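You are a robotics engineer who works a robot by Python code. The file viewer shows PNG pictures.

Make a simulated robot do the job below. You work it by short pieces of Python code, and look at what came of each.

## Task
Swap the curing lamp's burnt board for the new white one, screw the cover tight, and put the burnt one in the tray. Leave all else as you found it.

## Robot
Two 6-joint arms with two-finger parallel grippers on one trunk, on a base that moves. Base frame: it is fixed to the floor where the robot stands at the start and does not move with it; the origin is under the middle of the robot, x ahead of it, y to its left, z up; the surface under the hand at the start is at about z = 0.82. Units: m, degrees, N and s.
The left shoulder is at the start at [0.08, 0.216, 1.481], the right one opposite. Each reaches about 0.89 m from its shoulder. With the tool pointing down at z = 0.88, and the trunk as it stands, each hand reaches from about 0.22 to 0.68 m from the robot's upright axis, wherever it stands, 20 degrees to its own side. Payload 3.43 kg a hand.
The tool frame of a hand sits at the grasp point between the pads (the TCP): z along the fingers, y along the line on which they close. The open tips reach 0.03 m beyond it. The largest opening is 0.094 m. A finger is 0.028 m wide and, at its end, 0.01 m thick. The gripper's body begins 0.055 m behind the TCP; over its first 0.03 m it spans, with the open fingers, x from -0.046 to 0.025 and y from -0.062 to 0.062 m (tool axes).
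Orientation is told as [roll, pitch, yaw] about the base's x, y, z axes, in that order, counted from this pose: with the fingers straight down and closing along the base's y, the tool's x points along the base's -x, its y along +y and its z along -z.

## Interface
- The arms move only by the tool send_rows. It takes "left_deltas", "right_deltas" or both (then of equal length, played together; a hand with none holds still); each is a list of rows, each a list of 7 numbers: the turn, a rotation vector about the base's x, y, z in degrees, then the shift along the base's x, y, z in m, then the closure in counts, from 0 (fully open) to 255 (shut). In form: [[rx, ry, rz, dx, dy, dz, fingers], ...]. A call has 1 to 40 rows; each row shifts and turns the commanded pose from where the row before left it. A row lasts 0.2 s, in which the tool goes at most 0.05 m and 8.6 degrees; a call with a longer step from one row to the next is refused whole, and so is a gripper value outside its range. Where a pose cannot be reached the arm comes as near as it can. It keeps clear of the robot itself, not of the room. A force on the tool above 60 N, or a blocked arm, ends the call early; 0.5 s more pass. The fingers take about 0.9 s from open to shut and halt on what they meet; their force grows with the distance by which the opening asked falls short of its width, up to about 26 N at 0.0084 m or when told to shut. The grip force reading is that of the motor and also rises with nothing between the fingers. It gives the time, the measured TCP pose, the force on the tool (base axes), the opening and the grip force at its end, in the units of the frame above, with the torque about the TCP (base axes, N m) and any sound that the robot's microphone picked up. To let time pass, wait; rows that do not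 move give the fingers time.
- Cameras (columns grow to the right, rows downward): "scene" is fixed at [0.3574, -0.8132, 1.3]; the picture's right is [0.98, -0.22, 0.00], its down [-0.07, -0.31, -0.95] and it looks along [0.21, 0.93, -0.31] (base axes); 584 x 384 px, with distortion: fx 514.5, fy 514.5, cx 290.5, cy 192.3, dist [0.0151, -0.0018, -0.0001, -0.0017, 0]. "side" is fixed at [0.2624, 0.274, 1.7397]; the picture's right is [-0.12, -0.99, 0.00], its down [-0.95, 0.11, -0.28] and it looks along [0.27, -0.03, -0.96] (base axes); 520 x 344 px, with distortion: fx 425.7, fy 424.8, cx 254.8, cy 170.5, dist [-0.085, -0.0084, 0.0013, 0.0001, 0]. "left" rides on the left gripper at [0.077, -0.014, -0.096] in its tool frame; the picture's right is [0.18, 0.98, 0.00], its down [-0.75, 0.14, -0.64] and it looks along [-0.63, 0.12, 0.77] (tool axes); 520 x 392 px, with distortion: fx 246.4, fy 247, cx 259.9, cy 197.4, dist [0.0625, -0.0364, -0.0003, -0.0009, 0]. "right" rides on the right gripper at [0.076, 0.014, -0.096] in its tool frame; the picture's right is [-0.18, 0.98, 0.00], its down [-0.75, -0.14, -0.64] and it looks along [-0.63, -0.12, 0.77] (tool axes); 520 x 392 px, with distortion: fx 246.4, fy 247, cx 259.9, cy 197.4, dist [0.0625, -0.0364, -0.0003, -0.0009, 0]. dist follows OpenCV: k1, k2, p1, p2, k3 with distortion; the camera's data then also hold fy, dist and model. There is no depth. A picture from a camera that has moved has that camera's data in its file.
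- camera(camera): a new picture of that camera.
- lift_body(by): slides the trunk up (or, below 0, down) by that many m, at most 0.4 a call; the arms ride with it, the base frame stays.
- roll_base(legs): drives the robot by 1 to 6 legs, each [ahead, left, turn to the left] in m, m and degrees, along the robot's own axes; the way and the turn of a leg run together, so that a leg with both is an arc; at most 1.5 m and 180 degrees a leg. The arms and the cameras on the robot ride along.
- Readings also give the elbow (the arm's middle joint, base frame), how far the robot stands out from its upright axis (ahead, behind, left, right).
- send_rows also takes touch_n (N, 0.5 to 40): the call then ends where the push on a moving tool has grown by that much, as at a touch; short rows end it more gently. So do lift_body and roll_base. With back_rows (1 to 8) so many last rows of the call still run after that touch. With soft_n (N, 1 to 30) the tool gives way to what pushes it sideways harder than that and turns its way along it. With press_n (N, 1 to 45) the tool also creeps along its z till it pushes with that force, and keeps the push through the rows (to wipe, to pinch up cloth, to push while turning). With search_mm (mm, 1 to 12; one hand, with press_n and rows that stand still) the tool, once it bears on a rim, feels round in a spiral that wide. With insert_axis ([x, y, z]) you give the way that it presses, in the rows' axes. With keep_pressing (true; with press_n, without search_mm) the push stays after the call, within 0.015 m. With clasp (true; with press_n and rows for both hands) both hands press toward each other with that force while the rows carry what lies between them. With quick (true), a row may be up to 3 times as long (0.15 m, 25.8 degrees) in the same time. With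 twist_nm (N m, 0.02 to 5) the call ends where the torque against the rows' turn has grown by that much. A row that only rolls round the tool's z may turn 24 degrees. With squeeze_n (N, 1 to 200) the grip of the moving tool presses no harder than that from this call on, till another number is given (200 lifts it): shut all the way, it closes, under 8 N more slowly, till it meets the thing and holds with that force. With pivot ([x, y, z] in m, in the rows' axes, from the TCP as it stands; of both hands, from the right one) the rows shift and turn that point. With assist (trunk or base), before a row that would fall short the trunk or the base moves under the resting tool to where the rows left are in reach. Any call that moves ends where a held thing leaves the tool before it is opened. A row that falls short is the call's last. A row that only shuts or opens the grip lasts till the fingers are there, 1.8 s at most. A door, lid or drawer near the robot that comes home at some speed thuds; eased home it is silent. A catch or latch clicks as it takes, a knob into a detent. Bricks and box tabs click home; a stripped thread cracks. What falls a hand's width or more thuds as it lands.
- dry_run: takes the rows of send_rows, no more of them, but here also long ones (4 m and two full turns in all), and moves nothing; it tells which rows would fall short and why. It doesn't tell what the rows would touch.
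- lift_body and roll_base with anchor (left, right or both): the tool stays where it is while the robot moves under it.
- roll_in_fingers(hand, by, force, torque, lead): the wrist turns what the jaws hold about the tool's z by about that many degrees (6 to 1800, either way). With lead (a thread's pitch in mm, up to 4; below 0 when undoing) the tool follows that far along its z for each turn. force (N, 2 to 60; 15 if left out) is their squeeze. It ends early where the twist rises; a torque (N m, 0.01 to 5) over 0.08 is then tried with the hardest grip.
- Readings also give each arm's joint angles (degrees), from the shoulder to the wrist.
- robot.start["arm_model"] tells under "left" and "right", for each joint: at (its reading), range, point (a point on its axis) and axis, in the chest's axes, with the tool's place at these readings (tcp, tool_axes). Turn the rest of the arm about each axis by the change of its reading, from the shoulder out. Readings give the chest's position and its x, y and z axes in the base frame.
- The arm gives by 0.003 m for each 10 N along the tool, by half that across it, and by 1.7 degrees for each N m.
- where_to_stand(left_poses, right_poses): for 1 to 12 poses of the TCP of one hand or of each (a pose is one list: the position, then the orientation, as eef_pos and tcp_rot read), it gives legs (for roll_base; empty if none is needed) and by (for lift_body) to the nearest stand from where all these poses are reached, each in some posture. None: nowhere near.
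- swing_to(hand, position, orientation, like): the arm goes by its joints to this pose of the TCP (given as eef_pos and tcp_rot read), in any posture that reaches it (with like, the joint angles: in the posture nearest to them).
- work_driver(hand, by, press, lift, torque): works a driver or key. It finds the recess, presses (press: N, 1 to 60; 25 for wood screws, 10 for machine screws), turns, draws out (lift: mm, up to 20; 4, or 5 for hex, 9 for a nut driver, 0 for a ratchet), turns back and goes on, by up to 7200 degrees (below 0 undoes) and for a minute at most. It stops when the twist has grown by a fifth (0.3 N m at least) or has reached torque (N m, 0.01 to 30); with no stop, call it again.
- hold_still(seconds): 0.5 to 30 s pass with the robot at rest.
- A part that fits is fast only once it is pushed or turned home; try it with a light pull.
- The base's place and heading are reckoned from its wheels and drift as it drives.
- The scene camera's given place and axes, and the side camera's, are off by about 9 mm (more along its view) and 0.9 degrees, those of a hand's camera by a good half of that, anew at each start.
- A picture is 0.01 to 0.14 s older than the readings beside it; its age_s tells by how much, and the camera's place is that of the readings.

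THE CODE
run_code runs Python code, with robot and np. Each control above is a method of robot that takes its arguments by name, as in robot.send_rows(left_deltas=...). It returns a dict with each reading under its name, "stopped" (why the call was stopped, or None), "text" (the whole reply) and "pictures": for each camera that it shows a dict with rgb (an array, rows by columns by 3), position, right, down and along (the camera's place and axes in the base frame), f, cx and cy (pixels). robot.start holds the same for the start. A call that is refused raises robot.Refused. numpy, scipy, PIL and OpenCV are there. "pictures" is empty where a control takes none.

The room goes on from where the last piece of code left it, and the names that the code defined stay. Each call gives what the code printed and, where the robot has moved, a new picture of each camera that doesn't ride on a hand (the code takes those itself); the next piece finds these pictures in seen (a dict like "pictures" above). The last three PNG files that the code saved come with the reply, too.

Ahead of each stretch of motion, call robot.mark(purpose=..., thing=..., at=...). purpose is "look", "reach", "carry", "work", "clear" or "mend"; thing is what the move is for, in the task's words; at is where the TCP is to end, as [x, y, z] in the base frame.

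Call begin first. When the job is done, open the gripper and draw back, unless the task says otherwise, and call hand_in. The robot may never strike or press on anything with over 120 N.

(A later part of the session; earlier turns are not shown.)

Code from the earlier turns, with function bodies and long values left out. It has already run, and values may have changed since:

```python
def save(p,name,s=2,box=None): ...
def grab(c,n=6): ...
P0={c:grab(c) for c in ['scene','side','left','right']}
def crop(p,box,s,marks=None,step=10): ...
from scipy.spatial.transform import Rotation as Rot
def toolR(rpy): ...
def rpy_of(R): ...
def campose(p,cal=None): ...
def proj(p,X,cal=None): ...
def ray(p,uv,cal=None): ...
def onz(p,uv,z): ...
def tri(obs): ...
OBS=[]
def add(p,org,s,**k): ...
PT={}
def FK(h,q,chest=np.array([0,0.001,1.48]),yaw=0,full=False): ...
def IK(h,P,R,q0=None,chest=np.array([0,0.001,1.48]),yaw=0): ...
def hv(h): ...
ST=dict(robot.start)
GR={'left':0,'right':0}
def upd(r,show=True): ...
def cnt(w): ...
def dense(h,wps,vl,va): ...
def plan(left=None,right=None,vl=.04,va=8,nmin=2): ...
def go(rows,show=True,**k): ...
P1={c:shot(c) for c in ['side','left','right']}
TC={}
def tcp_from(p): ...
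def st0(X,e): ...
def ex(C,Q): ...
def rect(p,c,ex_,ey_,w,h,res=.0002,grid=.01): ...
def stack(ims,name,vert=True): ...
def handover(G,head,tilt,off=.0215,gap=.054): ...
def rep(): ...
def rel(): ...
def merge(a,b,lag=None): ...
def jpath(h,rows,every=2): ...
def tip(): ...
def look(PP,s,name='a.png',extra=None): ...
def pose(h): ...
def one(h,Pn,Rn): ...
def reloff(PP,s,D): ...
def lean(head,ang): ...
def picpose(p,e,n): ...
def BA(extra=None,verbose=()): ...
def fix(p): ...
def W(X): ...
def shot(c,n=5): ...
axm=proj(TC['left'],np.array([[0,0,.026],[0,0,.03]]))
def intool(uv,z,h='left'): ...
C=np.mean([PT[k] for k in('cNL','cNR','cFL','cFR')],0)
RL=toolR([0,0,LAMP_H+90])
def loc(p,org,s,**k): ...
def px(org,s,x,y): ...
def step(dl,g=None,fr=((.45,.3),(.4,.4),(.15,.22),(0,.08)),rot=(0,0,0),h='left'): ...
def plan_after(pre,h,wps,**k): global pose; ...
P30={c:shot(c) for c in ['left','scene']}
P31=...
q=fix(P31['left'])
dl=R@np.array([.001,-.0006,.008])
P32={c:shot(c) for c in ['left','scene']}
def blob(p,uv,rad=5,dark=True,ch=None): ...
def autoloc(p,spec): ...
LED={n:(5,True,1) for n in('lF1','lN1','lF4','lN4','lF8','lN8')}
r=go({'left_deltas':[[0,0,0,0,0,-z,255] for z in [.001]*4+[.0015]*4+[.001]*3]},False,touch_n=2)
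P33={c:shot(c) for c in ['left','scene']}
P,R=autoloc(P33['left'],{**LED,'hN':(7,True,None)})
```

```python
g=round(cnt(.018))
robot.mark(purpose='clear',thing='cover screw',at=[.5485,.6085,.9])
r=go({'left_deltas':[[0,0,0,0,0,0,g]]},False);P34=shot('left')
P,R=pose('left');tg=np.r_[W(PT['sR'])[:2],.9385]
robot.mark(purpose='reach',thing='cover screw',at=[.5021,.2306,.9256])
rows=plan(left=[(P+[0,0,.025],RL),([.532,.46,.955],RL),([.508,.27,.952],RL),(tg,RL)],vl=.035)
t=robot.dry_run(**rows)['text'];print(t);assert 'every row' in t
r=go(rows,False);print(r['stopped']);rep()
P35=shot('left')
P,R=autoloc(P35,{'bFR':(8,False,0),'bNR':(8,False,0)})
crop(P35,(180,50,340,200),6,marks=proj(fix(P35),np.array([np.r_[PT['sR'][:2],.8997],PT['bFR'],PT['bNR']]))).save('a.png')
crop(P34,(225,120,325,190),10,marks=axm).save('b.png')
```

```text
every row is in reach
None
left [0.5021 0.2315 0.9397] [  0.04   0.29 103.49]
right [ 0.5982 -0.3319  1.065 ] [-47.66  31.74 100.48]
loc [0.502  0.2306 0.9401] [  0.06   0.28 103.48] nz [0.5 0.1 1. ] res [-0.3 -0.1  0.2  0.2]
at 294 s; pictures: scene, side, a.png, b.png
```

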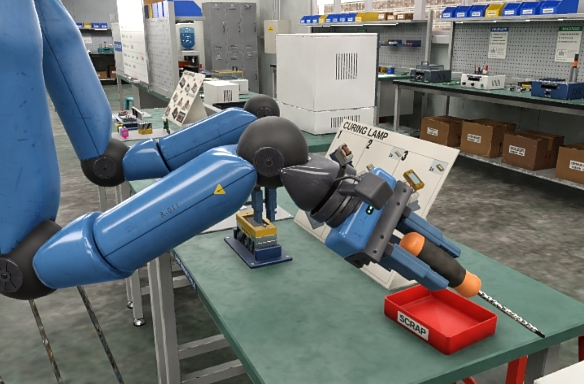

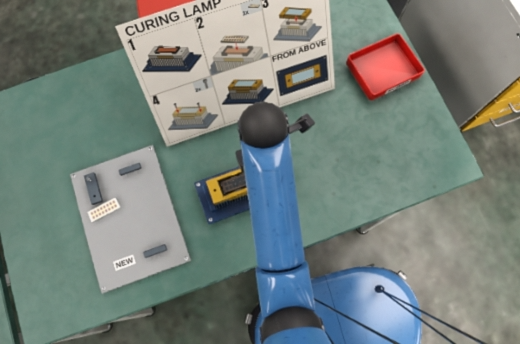

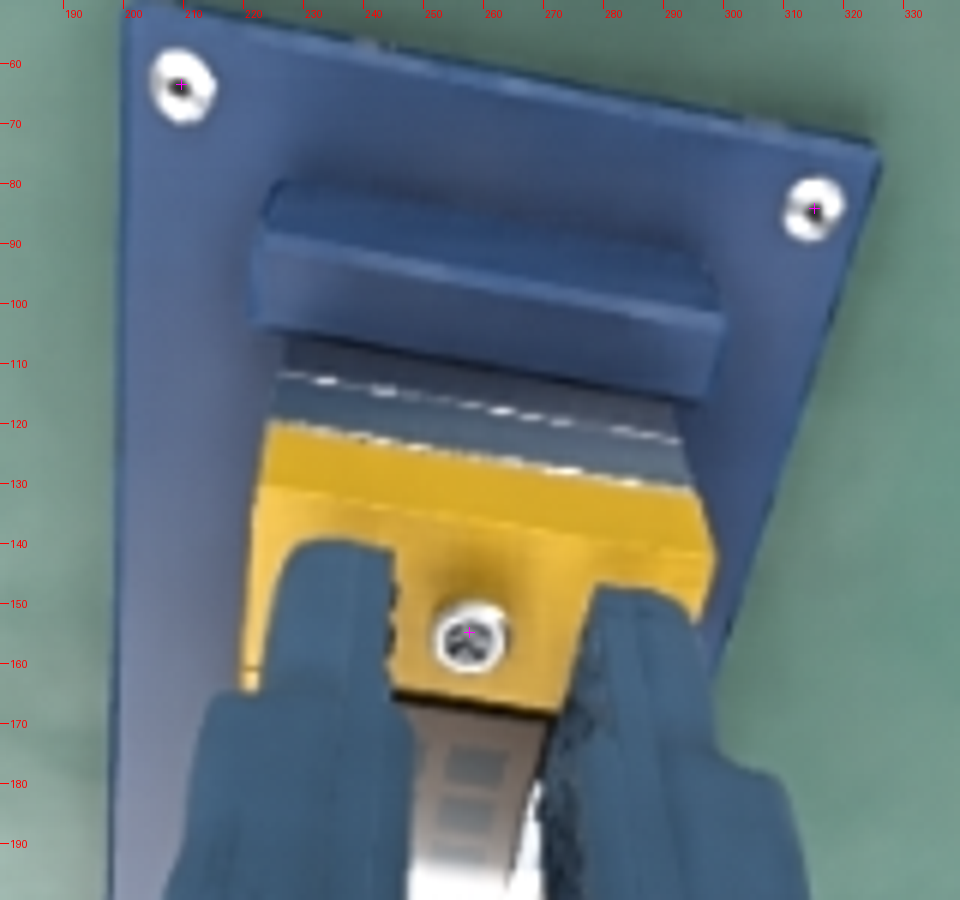

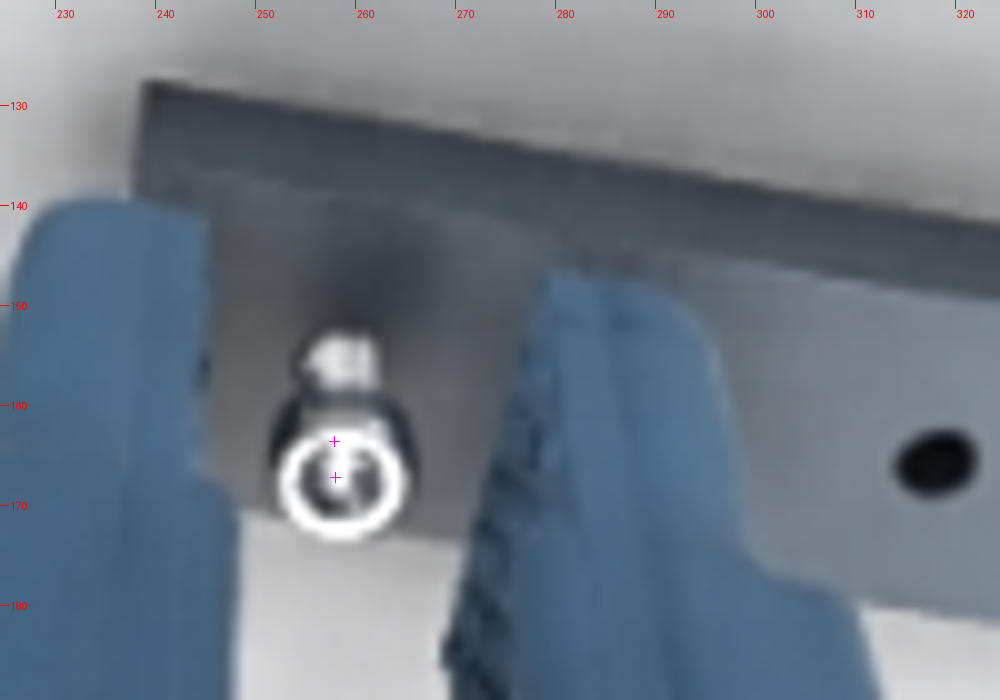

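```python
P,R=loc(P35,(180,50),6,bFR=(182,87),bNR=(814,210))
s_=onz(fix(P35),px((180,50),6,468,641),.8999);dl=np.r_[s_[:2],.9258]-P;print(s_,dl)
r=go(step(dl,rot=Rot.from_matrix(RL@R.T).as_rotvec(degrees=True)*.7),False);print(r['stopped'],r['left_force'],r['left_width'])
P36=shot('left');crop(P36,(200,110,320,220),8,marks=axm).save('a.png')
P,R=autoloc(P36,{'bFR':(8,False,0),'bNR':(8,False,0)})
```

```text
loc [0.502  0.2305 0.9396] [  0.06   0.29 103.48] nz [ 0.5 -0.   0.6] res [-0.2 -0.   0.1  0.1]
[0.502  0.2311 0.8999] [ 0.0001  0.0006 -0.0138]
None [0.0, -0.5, 0.5] 0.0179
loc [0.5015 0.231  0.9262] [ -0.09   0.   103.78] nz [-0.1 -0.   1.2] res [-0.2 -0.1  0.2  0.2]
at 295 s; pictures: scene, side, a.png
```

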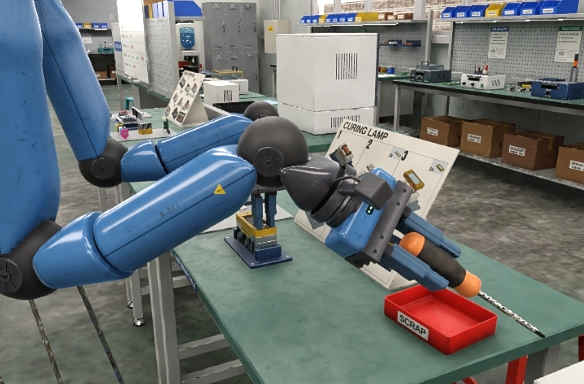

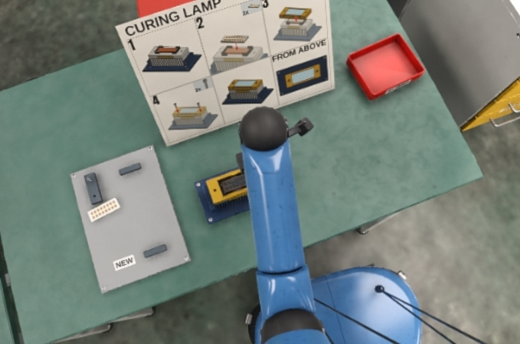

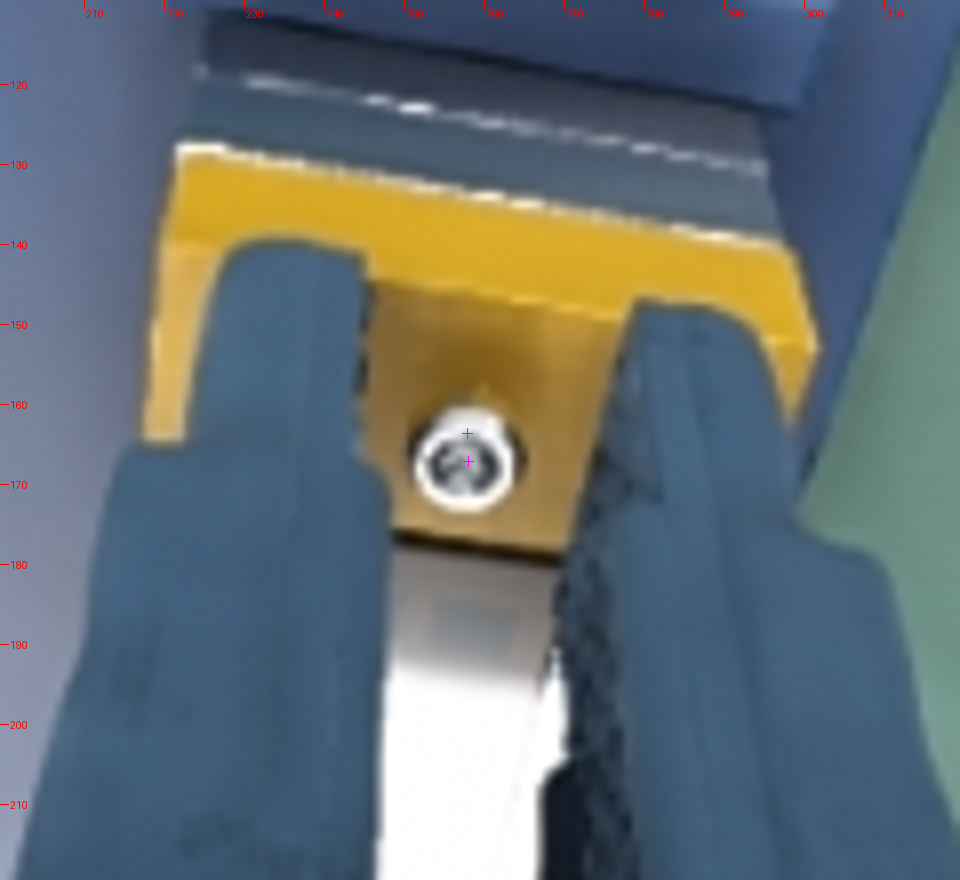

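```python
P_a=pose('left')[0]
robot.mark(purpose='work',thing='cover screw',at=P_a.tolist())
r=upd(robot.roll_in_fingers(hand='left',by=-720,lead=-.7,force=15),False);print(r['text'][-120:],r['left_width'],r['left_joint angles'],pose('left')[0]-P_a)
assert 'come off' in r['text']
GR['left']=255
P,R=pose('left');tg=np.r_[W(PT['hN'])[:2],.894];print(P)
up=[[0,0,0,0,0,z,255] for z in np.array([.2,.35,.45])*(.947-P[2])]
rows=plan_after(up,'left',[([.535,.29,.96],toolR([0,0,140])),([.53,.45,.955],toolR([0,0,118])),(tg+[0,-.01,.022],RL),(tg,RL)],vl=.035)
t=robot.dry_run(**rows)['text'];print(t);jpath('left',rows)
assert 'every row' in t
robot.mark(purpose='carry',thing='cover screw',at=[*tg[:2],.876])
r=go(rows,False,squeeze_n=18);print(r['stopped'],r['left_width'],r['left_force']);rep()
P37={c:shot(c) for c in ['left','scene']}
P,R=autoloc(P37['left'],{k:LED[k] for k in('lF1','lN1','lF4','lN4','lN8')});print(R.T@(PT['hN']-P))
crop(P37['left'],(170,60,370,200),7,marks=proj(TC['left'],np.array([[0,0,.049],[0,0,.0257]]))).save('a.png')
```

```text
0.0001], [0.0003, -0.0001, 1.0]]
fingers rolled: -410.0
strokes: 3
stopped: it has come off its thread and is still held 0.0077 [-6.6, 7.2, 0.0, 103.0, 0.1, -110.1, 152.9] [-0.0004  0.0001  0.0053]
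[0.5017 0.2315 0.9306]
every row is in reach
0 [0.5017 0.2315 0.9339] [   2.7    2.8    0.   109.2    0.2 -111.9  151.5] 0.0 3.1
2 [0.5017 0.2315 0.947 ] [   2.7    3.4    0.   110.9    0.2 -114.3  151.5] 0.0 0.7
4 [0.5235 0.2593 0.9556] [   6.6    7.4    0.   107.6    0.1 -115.   140.6] 0.0 0.0
6 [0.5347 0.3236 0.9597] [  15.4   11.2    0.   103.5    0.  -114.6  119.8] 0.0 0.4
8 [0.5327 0.3907 0.9579] [  24.1   14.2    0.    98.9    0.  -113.1  102. ] 0.0 1.9
10 [0.5295 0.4577 0.9545] [  31.9   18.4    0.    92.2   -0.  -110.6   85.4] 0.0 4.4
12 [0.5193 0.5232 0.9443] [  39.    22.8    0.    83.6   -0.  -106.5   72.3] 0.0 8.5
14 [0.5089 0.5845 0.92  ] [ 45.   28.2   0.   70.7  -0.  -98.9  59.6] 0.0 16.1
16 [0.5087 0.5995 0.894 ] [ 46.1  30.3   0.   62.6  -0.  -92.9  57.6] 0.0 22.1
None 0.0077 [0.2, 0.4, 0.5]
left [0.509  0.5982 0.8941] [  0.17   0.03 103.89]
right [ 0.5982 -0.332   1.0648] [-47.65  31.74 100.48]
loc [0.5097 0.5967 0.8939] [  0.21  -0.01 103.81] nz [ 0.4 -0.4 -0.8] res [-0.   0.1 -0.1  0.   0.1 -0.1 -0.   0.   0.  -0.1]
[-0.0022 -0.0008  0.0559]
at 319 s; pictures: scene, side, a.png
```

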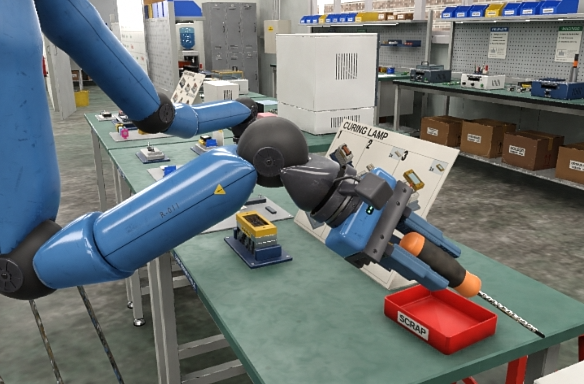

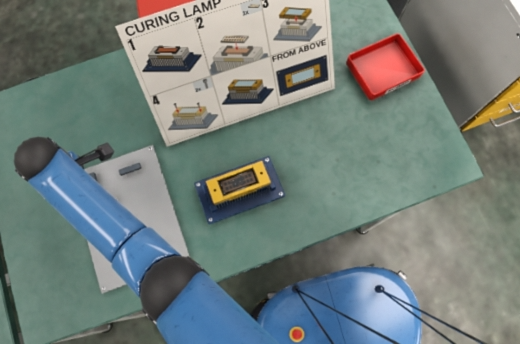

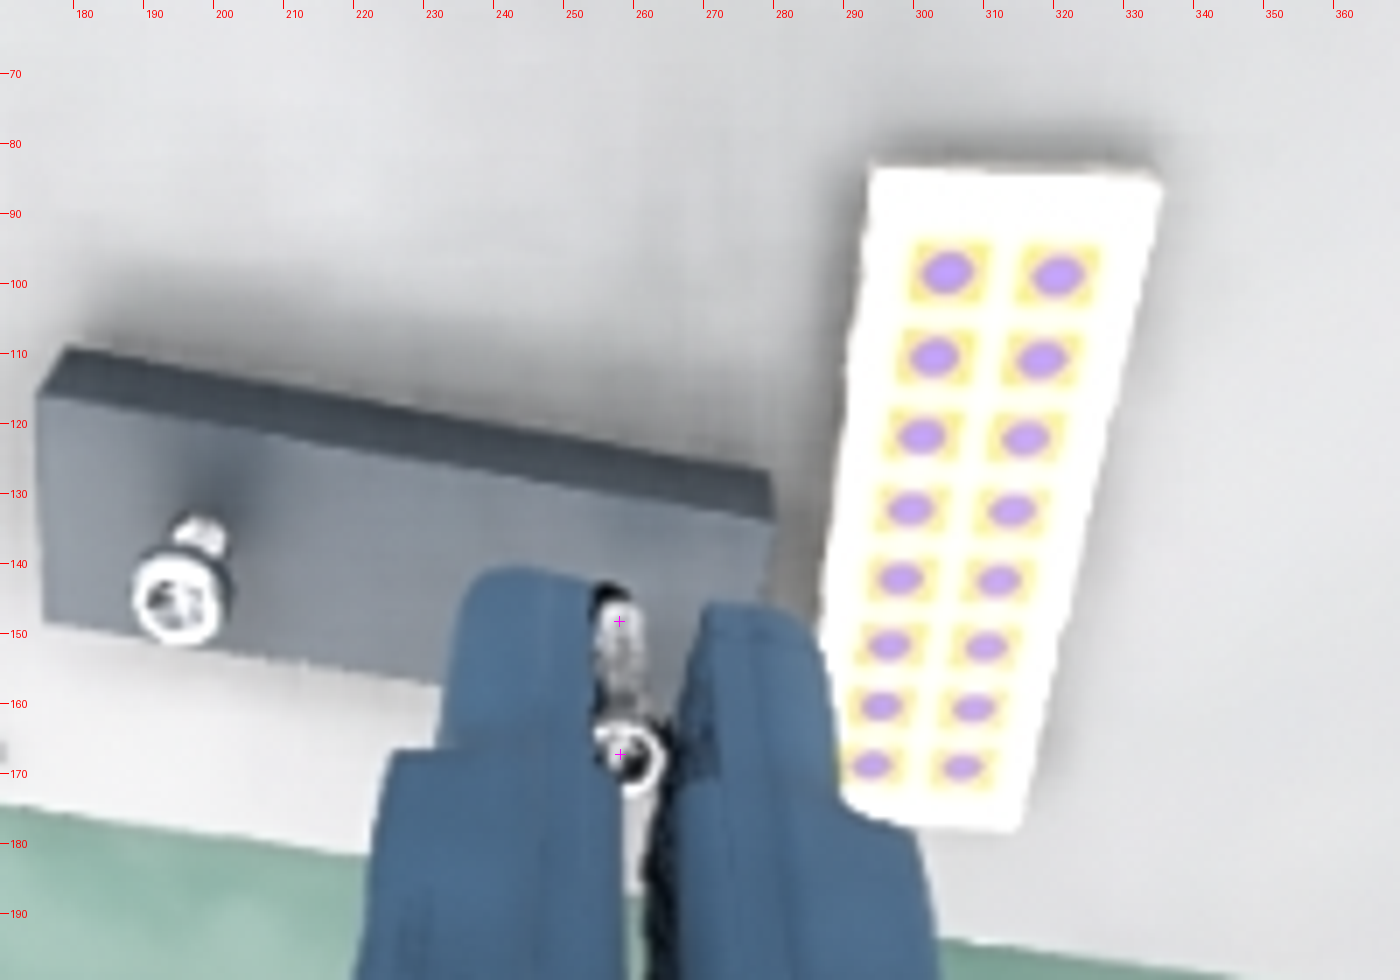

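```python
def jpath(h,rows,every=2):
    P,R=pose(h);q=np.array(ST[h+'_joint angles']);ch=np.array(ST['chest position']);a=ST['chest axes'][0];yw=np.degrees(np.arctan2(a[1],a[0]))
    for i,w in enumerate(rows[h+'_deltas']):
        P=P+w[3:6];R=Rot.from_rotvec(w[:3],degrees=True).as_matrix()@R
        q,e,m=IK(h,P,R,q,ch,yw)
        if i%every==0 or i==len(rows[h+'_deltas'])-1: print(i,P,q,e,m)
r=go(step(R@np.array([-.0021,-.0008,.0047])),False)
LED5={k:LED[k] for k in('lF1','lN1','lF4','lN4','lN8')}
P38=shot('left');P,R=autoloc(P38,LED5);e=R.T@(PT['hN']-P);print(e)
ims=[crop(P38,(235,125,285,185),12,marks=proj(TC['left'],np.array([[0,0,.049],e])))]
if np.hypot(*e[:2])<.0006:
    r=go({'left_deltas':[[0,0,0,*(R@np.r_[e[:2],0])[:2]*.7,-.0008,255]]+[[0,0,0,0,0,-z,255] for z in [.001]*3+[.0015]*4+[.001]*3]},False,touch_n=2);print(r['stopped'],r['left_force'],r['left_width'])
    P39=shot('left');P,R=autoloc(P39,{k:LED[k] for k in('lF1','lN1','lF4','lN4')});print(R.T@(PT['hN']-P));ims.append(crop(P39,(235,125,285,185),12))
stack(ims,'a.png',False)
```

```text
loc [0.5101 0.601  0.8906] [  0.16   0.04 103.85] nz [ 0.1 -0.5  0.2] res [-0.1 -0.1 -0.  -0.   0.   0.1  0.1 -0.   0.   0.1]
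[0.0019 0.0006 0.0526]
at 319 s; pictures: scene, side, a.png
```

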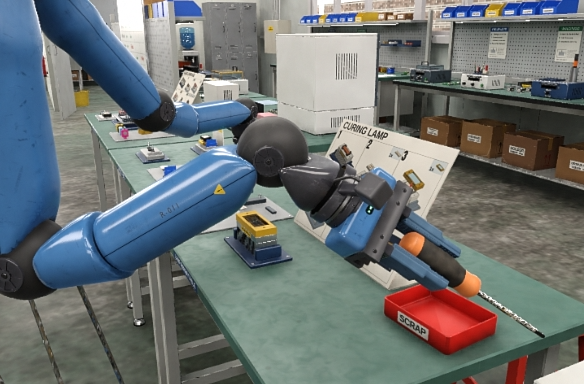

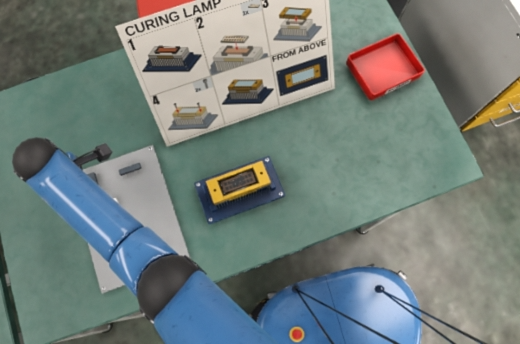

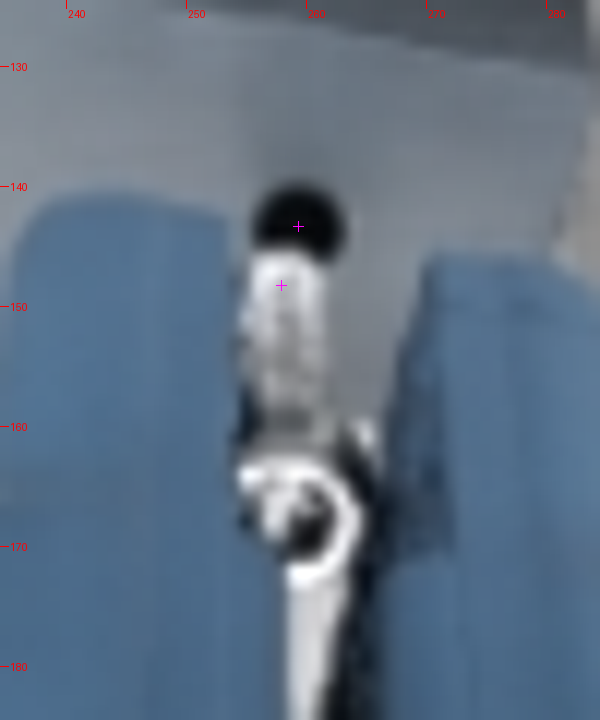

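```python
def settle(rows,n=2):
    return {k:v+[[0]*6+[v[-1][6]]]*n for k,v in rows.items()}
r=go(settle(step(R@np.array([.0017,.0005,.0015]),fr=((.6,.5),(.4,.5))),1),False)
P38=shot('left');P,R=autoloc(P38,LED5);e=R.T@(PT['hN']-P);print(e)
ims=[crop(P38,(235,125,285,185),12,marks=proj(TC['left'],np.array([[0,0,.049],e])))]
if np.hypot(*e[:2])<.0007:
    r=go({'left_deltas':[[0,0,0,*(R@np.r_[e[:2],0])[:2]*.7,-.0008,255]]+[[0,0,0,0,0,-z,255] for z in [.001]*3+[.0015]*4+[.001]*3]},False,touch_n=2);print(r['stopped'],r['left_force'],r['left_width'])
    P39=shot('left');P,R=autoloc(P39,{k:LED[k] for k in('lF1','lN1','lF4','lN4')});print(R.T@(PT['hN']-P));ims.append(crop(P39,(235,125,285,185),12))
stack(ims,'a.png',False)
```

```text
loc [0.5101 0.5992 0.8898] [  0.08  -0.05 103.93] nz [ 0.  -1.4 -0.1] res [-0.  -0.1  0.1 -0.   0.  -0.   0.   0.  -0.1  0.1]
[0.0002 0.0003 0.0518]
stopped in row 11 (left hand): the force on the tool changed by as much as was asked; the commanded pose now lies on the row's line, as far along as the tool got [-1.1, 0.2, 0.0] 0.0077
loc [0.5097 0.5988 0.875 ] [  0.16  -0.18 103.83] nz [0.1 0.  0.1] res [-0.1 -0.1 -0.   0.   0.   0.   0.   0. ]
[-0.0001 -0.0002  0.037 ]
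at 323 s; pictures: scene, side, a.png
```

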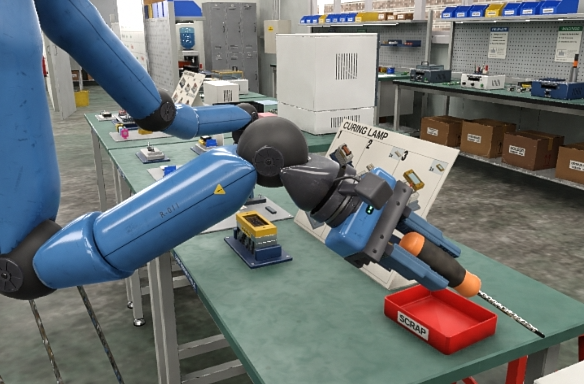

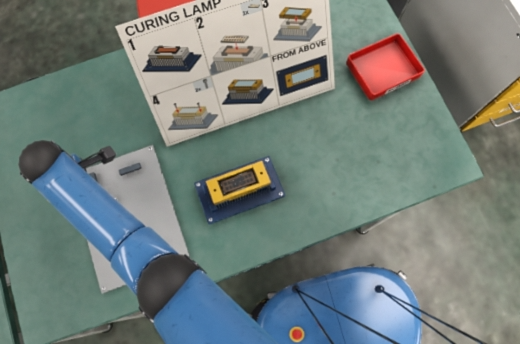

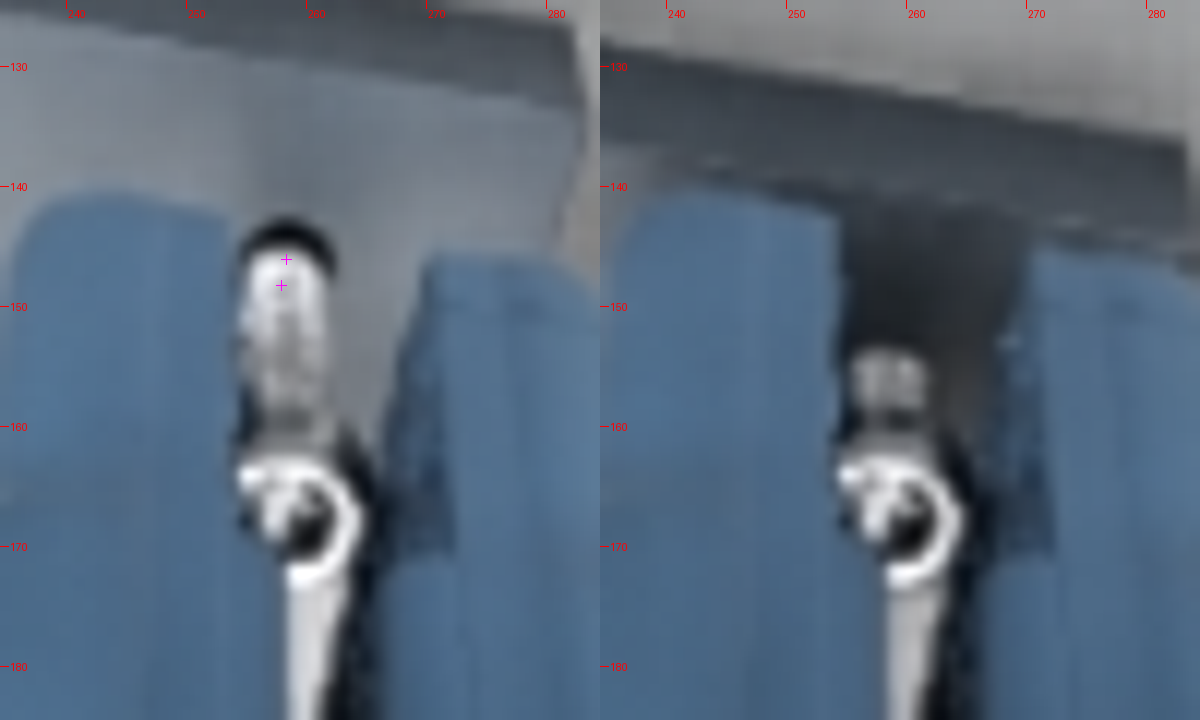

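```python
robot.mark(purpose='clear',thing='cover screw',at=[.51,.599,.9])
r=go({'left_deltas':[[0,0,0,0,0,0,g]]},False);P40=shot('left')
P,R=pose('left');tg=np.r_[W(C)[:2],.9108]
robot.mark(purpose='reach',thing='cover',at=tg.tolist())
rows=settle(plan(left=[(P+[0,0,.025],RL),([.505,.47,.946],RL,cnt(.07)),(tg+[-.001,.02,.034],RL),(tg+[0,0,.015],RL),(tg,RL)],vl=.03),1)
t=robot.dry_run(**rows)['text'];print(t);assert 'every row' in t
r=go(rows,False);print(r['stopped'],r['left_force']);rep()
P41=shot('left')
DOTS={k:(3,False,None) for k in('d1','d2','d3','d4','d5')}
P,R=autoloc(P41,{**DOTS,'bFL':(6,False,0)});print(C-P)
crop(P41,(160,10,360,260),5).save('a.png')
crop(P40,(170,60,370,210),6,marks=axm).save('b.png')
```

```text
every row is in reach
None [-0.4, -0.3, -0.3]
left [0.489  0.2799 0.9117] [ -0.21  -0.03 103.62]
right [ 0.5983 -0.3318  1.0649] [-47.65  31.74 100.48]
loc [0.4887 0.2789 0.9116] [ -0.23  -0.1  103.68] nz [-0.4 -0.   0.2] res [-0.2  0.   0.2 -0.1 -0.1  0.   0.1 -0.   0.1 -0.1 -0.   0.3]
[ 0.0015  0.0016 -0.0181]
at 328 s; pictures: scene, side, a.png, b.png
```

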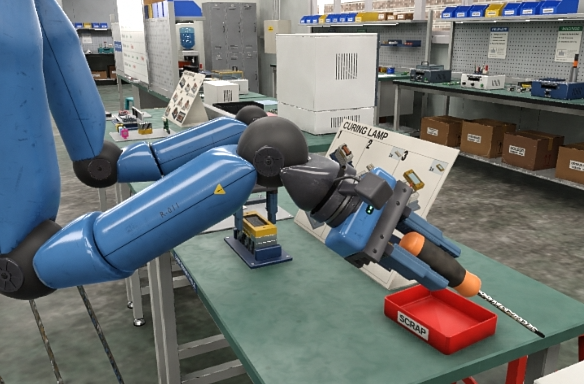

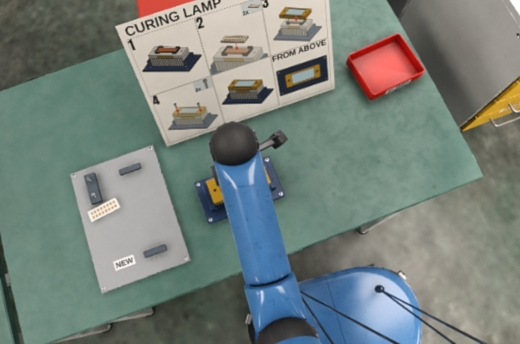

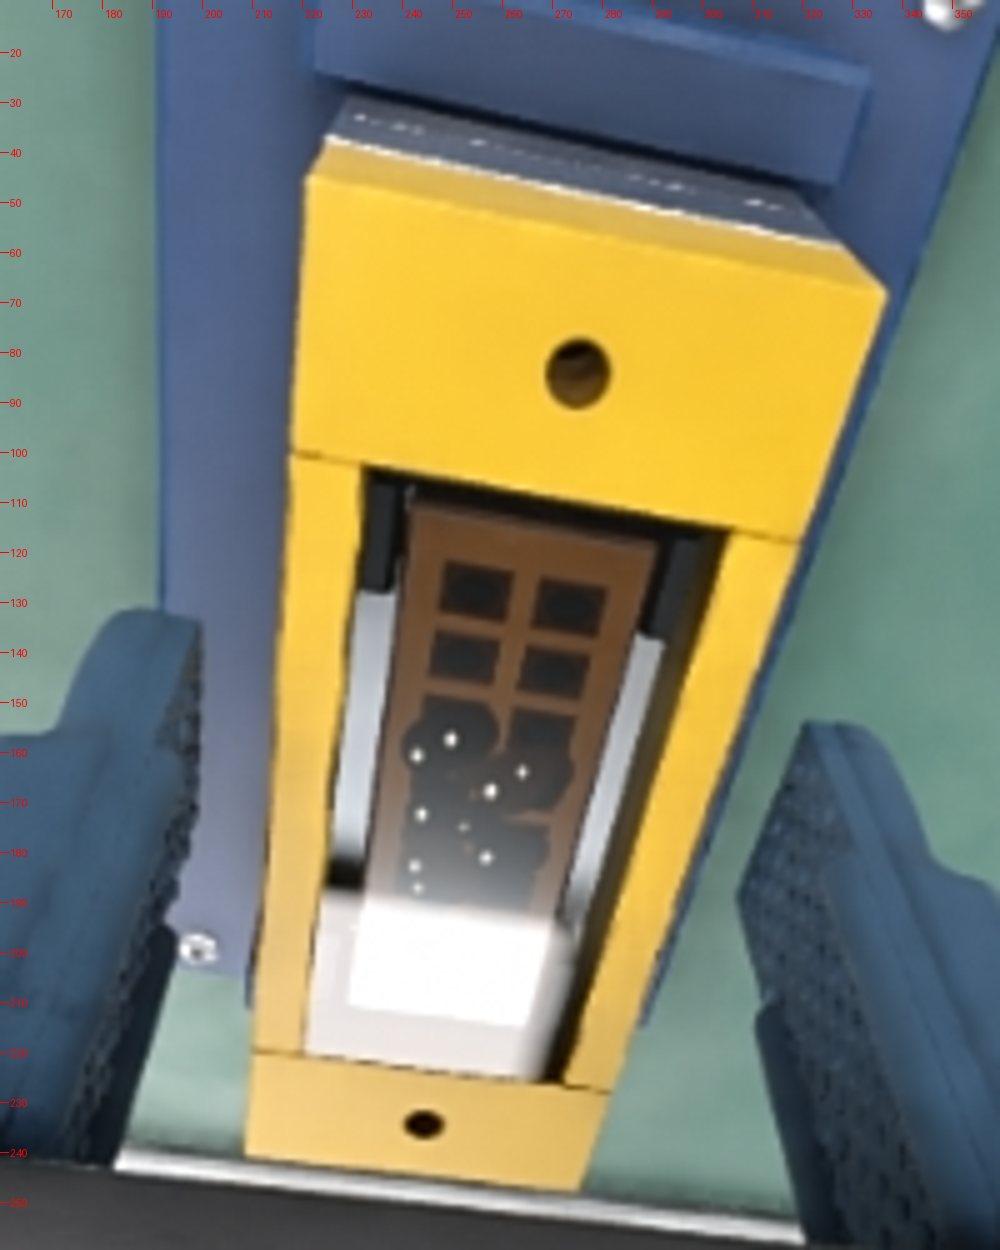

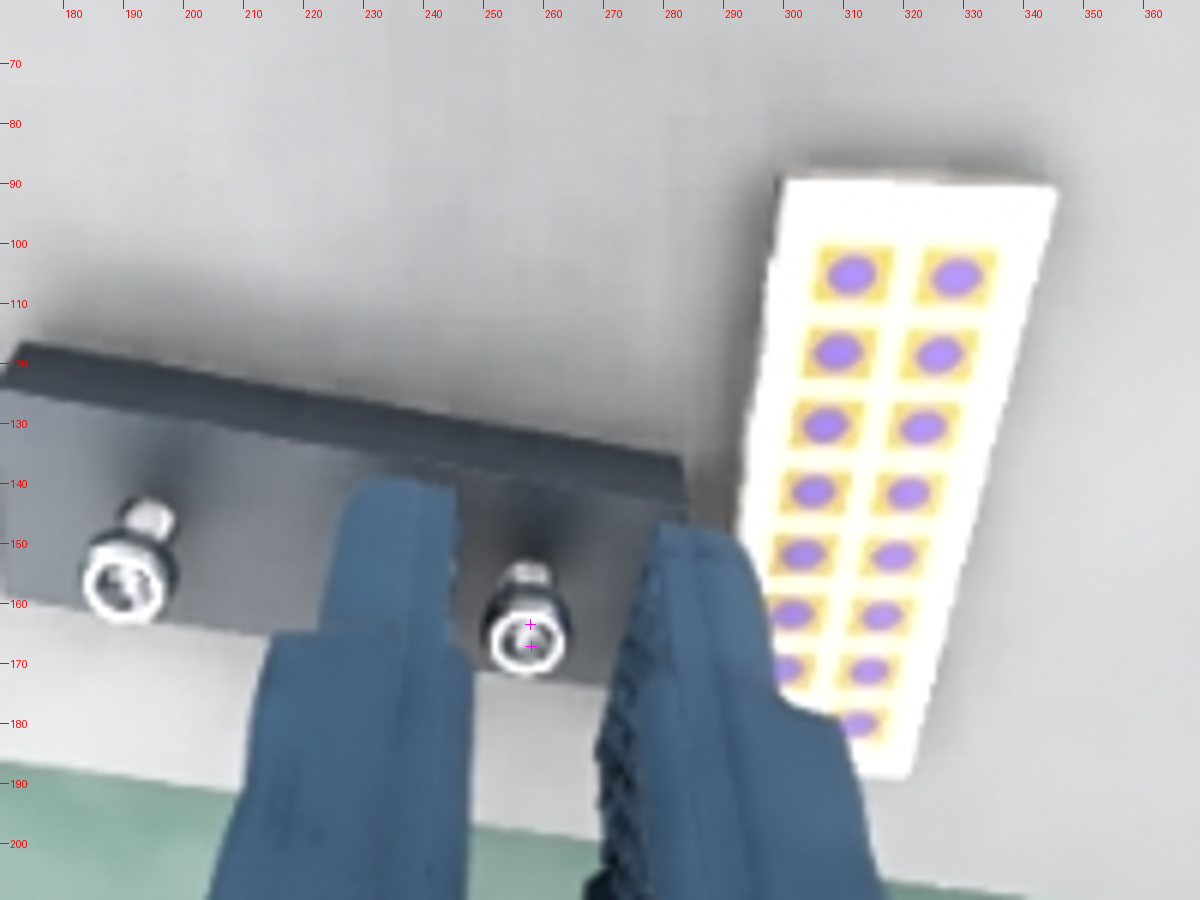

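```python
r=go({'left_deltas':[[0,0,0,.0013,.0016,-.0004,round(cnt(.06))],[0,0,0,0,0,0,255]]},False,squeeze_n=18);print(r['stopped'],r['left_force'],r['left_width'])
P42=shot('left');P,R=autoloc(P42,DOTS)
assert .045<r['left_width']<.052
robot.mark(purpose='carry',thing='cover',at=[.528,.10,.853])
r=go({'left_deltas':[[0,0,0,0,0,z,255] for z in(.002,.003,.004,.005,.005,.005)]},False,touch_n=6);print(r['stopped'],r['left_force'],r['left_width'])
P43={c:shot(c) for c in ['left','scene']}
stack([crop(p,(160,0,380,260),4) for p in (P42,P43['left'])],'a.png',False)
assert r['stopped'] is None
P,R=pose('left');PCOV=np.array([.528,.10,.858])
rows=plan(left=[([.505,.2,.943],RL),(PCOV+[-.002,.012,.065],RL),(PCOV+[0,0,.02],RL),(PCOV,RL)],vl=.03)
t=robot.dry_run(**rows)['text'];print(t);assert 'every row' in t
r=go(rows,False);print(r['stopped'],r['left_force'])
r=go({'left_deltas':[[0,0,0,0,0,-.001,255]]*9},False,touch_n=2);print(r['stopped'],r['left_force'],r['left_width']);rep()
P44=shot('left');save(P44,'b.png',2)
```

```text
None [-0.7, 0.1, 1.7] 0.0498
loc [0.4905 0.2803 0.9111] [ -0.16  -0.03 103.58] nz [-0.9  1.3  1. ] res [ 0.   0.1  0.  -0.  -0.2  0.2  0.1 -0.1  0.  -0. ]
None [0.4, -0.1, -1.8] 0.0498
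every row is in reach
None [0.7, -0.4, -1.5]
stopped in row 5 (left hand): the force on the tool changed by as much as was asked; the commanded pose now lies on the row's line, as far along as the tool got [0.6, -0.5, -1.4] 0.0498
left [0.5268 0.0994 0.8529] [  0.07   0.23 103.7 ]
right [ 0.5985 -0.3319  1.0648] [-47.6   31.79 100.49]
at 335 s; pictures: scene, side, a.png, b.png
```

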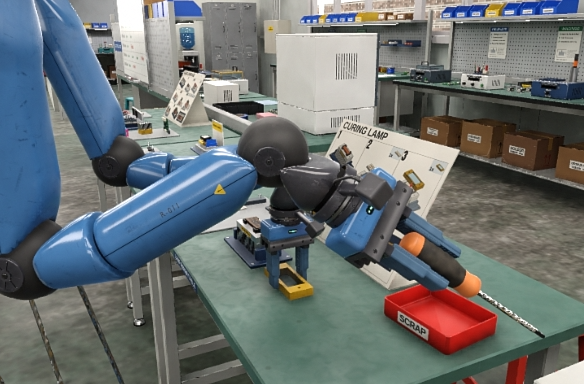

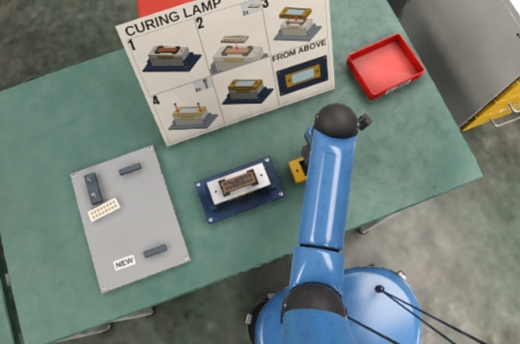

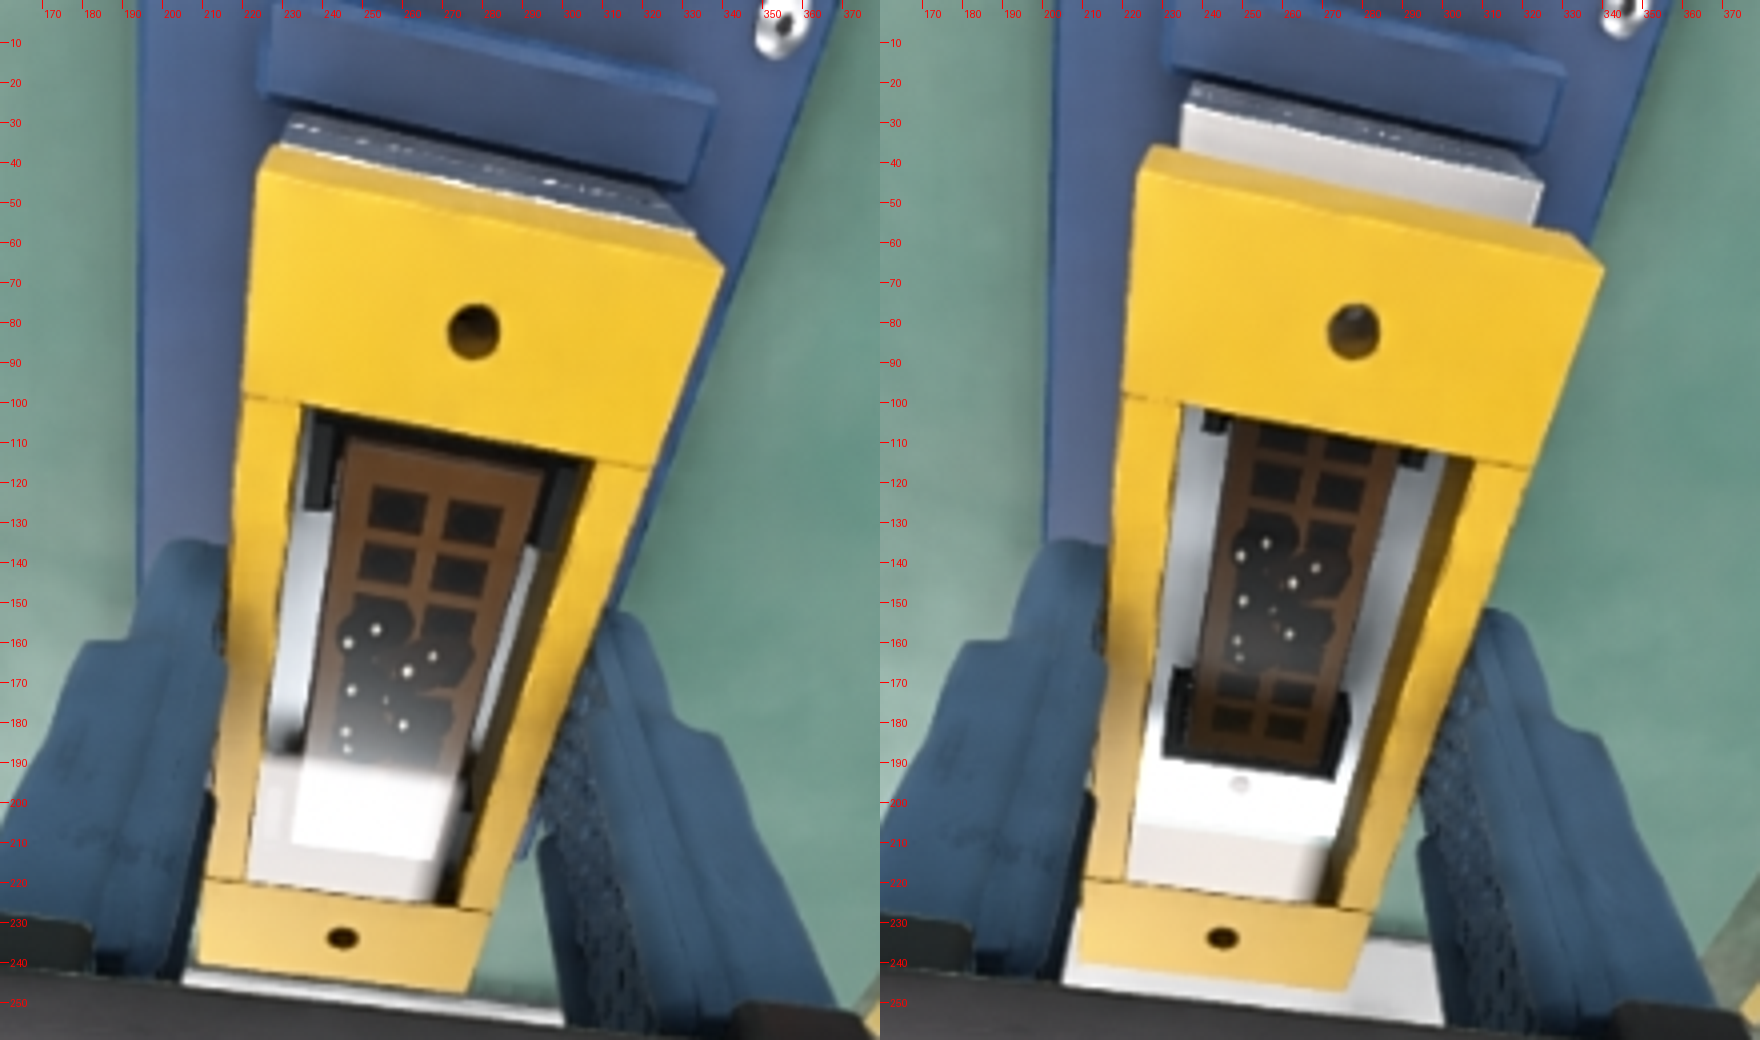

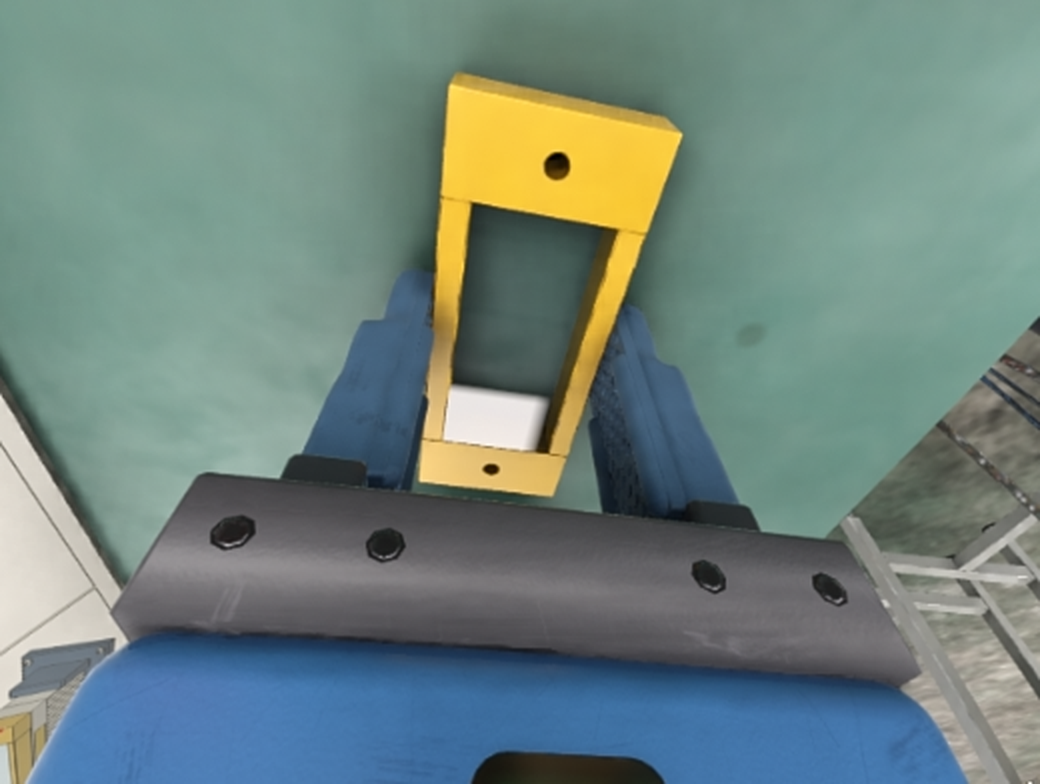

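```python
robot.mark(purpose='clear',thing='cover',at=[.527,.1,.9])
r=go({'left_deltas':[[0,0,0,0,0,0,round(cnt(.066))]]},False);P45=shot('left');PCOV=pose('left')[0]
P,R=pose('left');tg=np.r_[W(C)[:2],.93]
robot.mark(purpose='reach',thing='burnt board',at=[*tg[:2],.911])
rows=settle(plan(left=[(P+[0,0,.03],RL),([.517,.145,.928],RL,cnt(.05)),(tg+[.006,-.025,.008],RL,cnt(.042)),(tg,RL)],vl=.03),2)
r=go(rows,False);print(r['stopped'],r['left_force']);rep()
P46={c:shot(c) for c in ['left','scene','side']}
P,R=autoloc(P46['left'],DOTS);print(C-P)
crop(P46['left'],(180,0,360,230),6).save('a.png')
stack([crop(P46['scene'],(220,195,280,265),12),crop(seen['scene'],(220,195,280,265),12)],'b.png',False)
```

```text
None [0.1, -0.6, 0.0]
left [0.4911 0.2829 0.9311] [ -0.1    0.12 103.57]
right [ 0.5984 -0.332   1.0648] [-47.65  31.74 100.48]
loc [0.4915 0.2818 0.9305] [ -0.1    0.15 103.56] nz [-0.  -0.4 -0.4] res [-0.3  0.1  0.  -0.1  0.1  0.1  0.2 -0.1  0.  -0. ]
[-0.0013 -0.0014 -0.037 ]
at 339 s; pictures: scene, side, a.png, b.png
```

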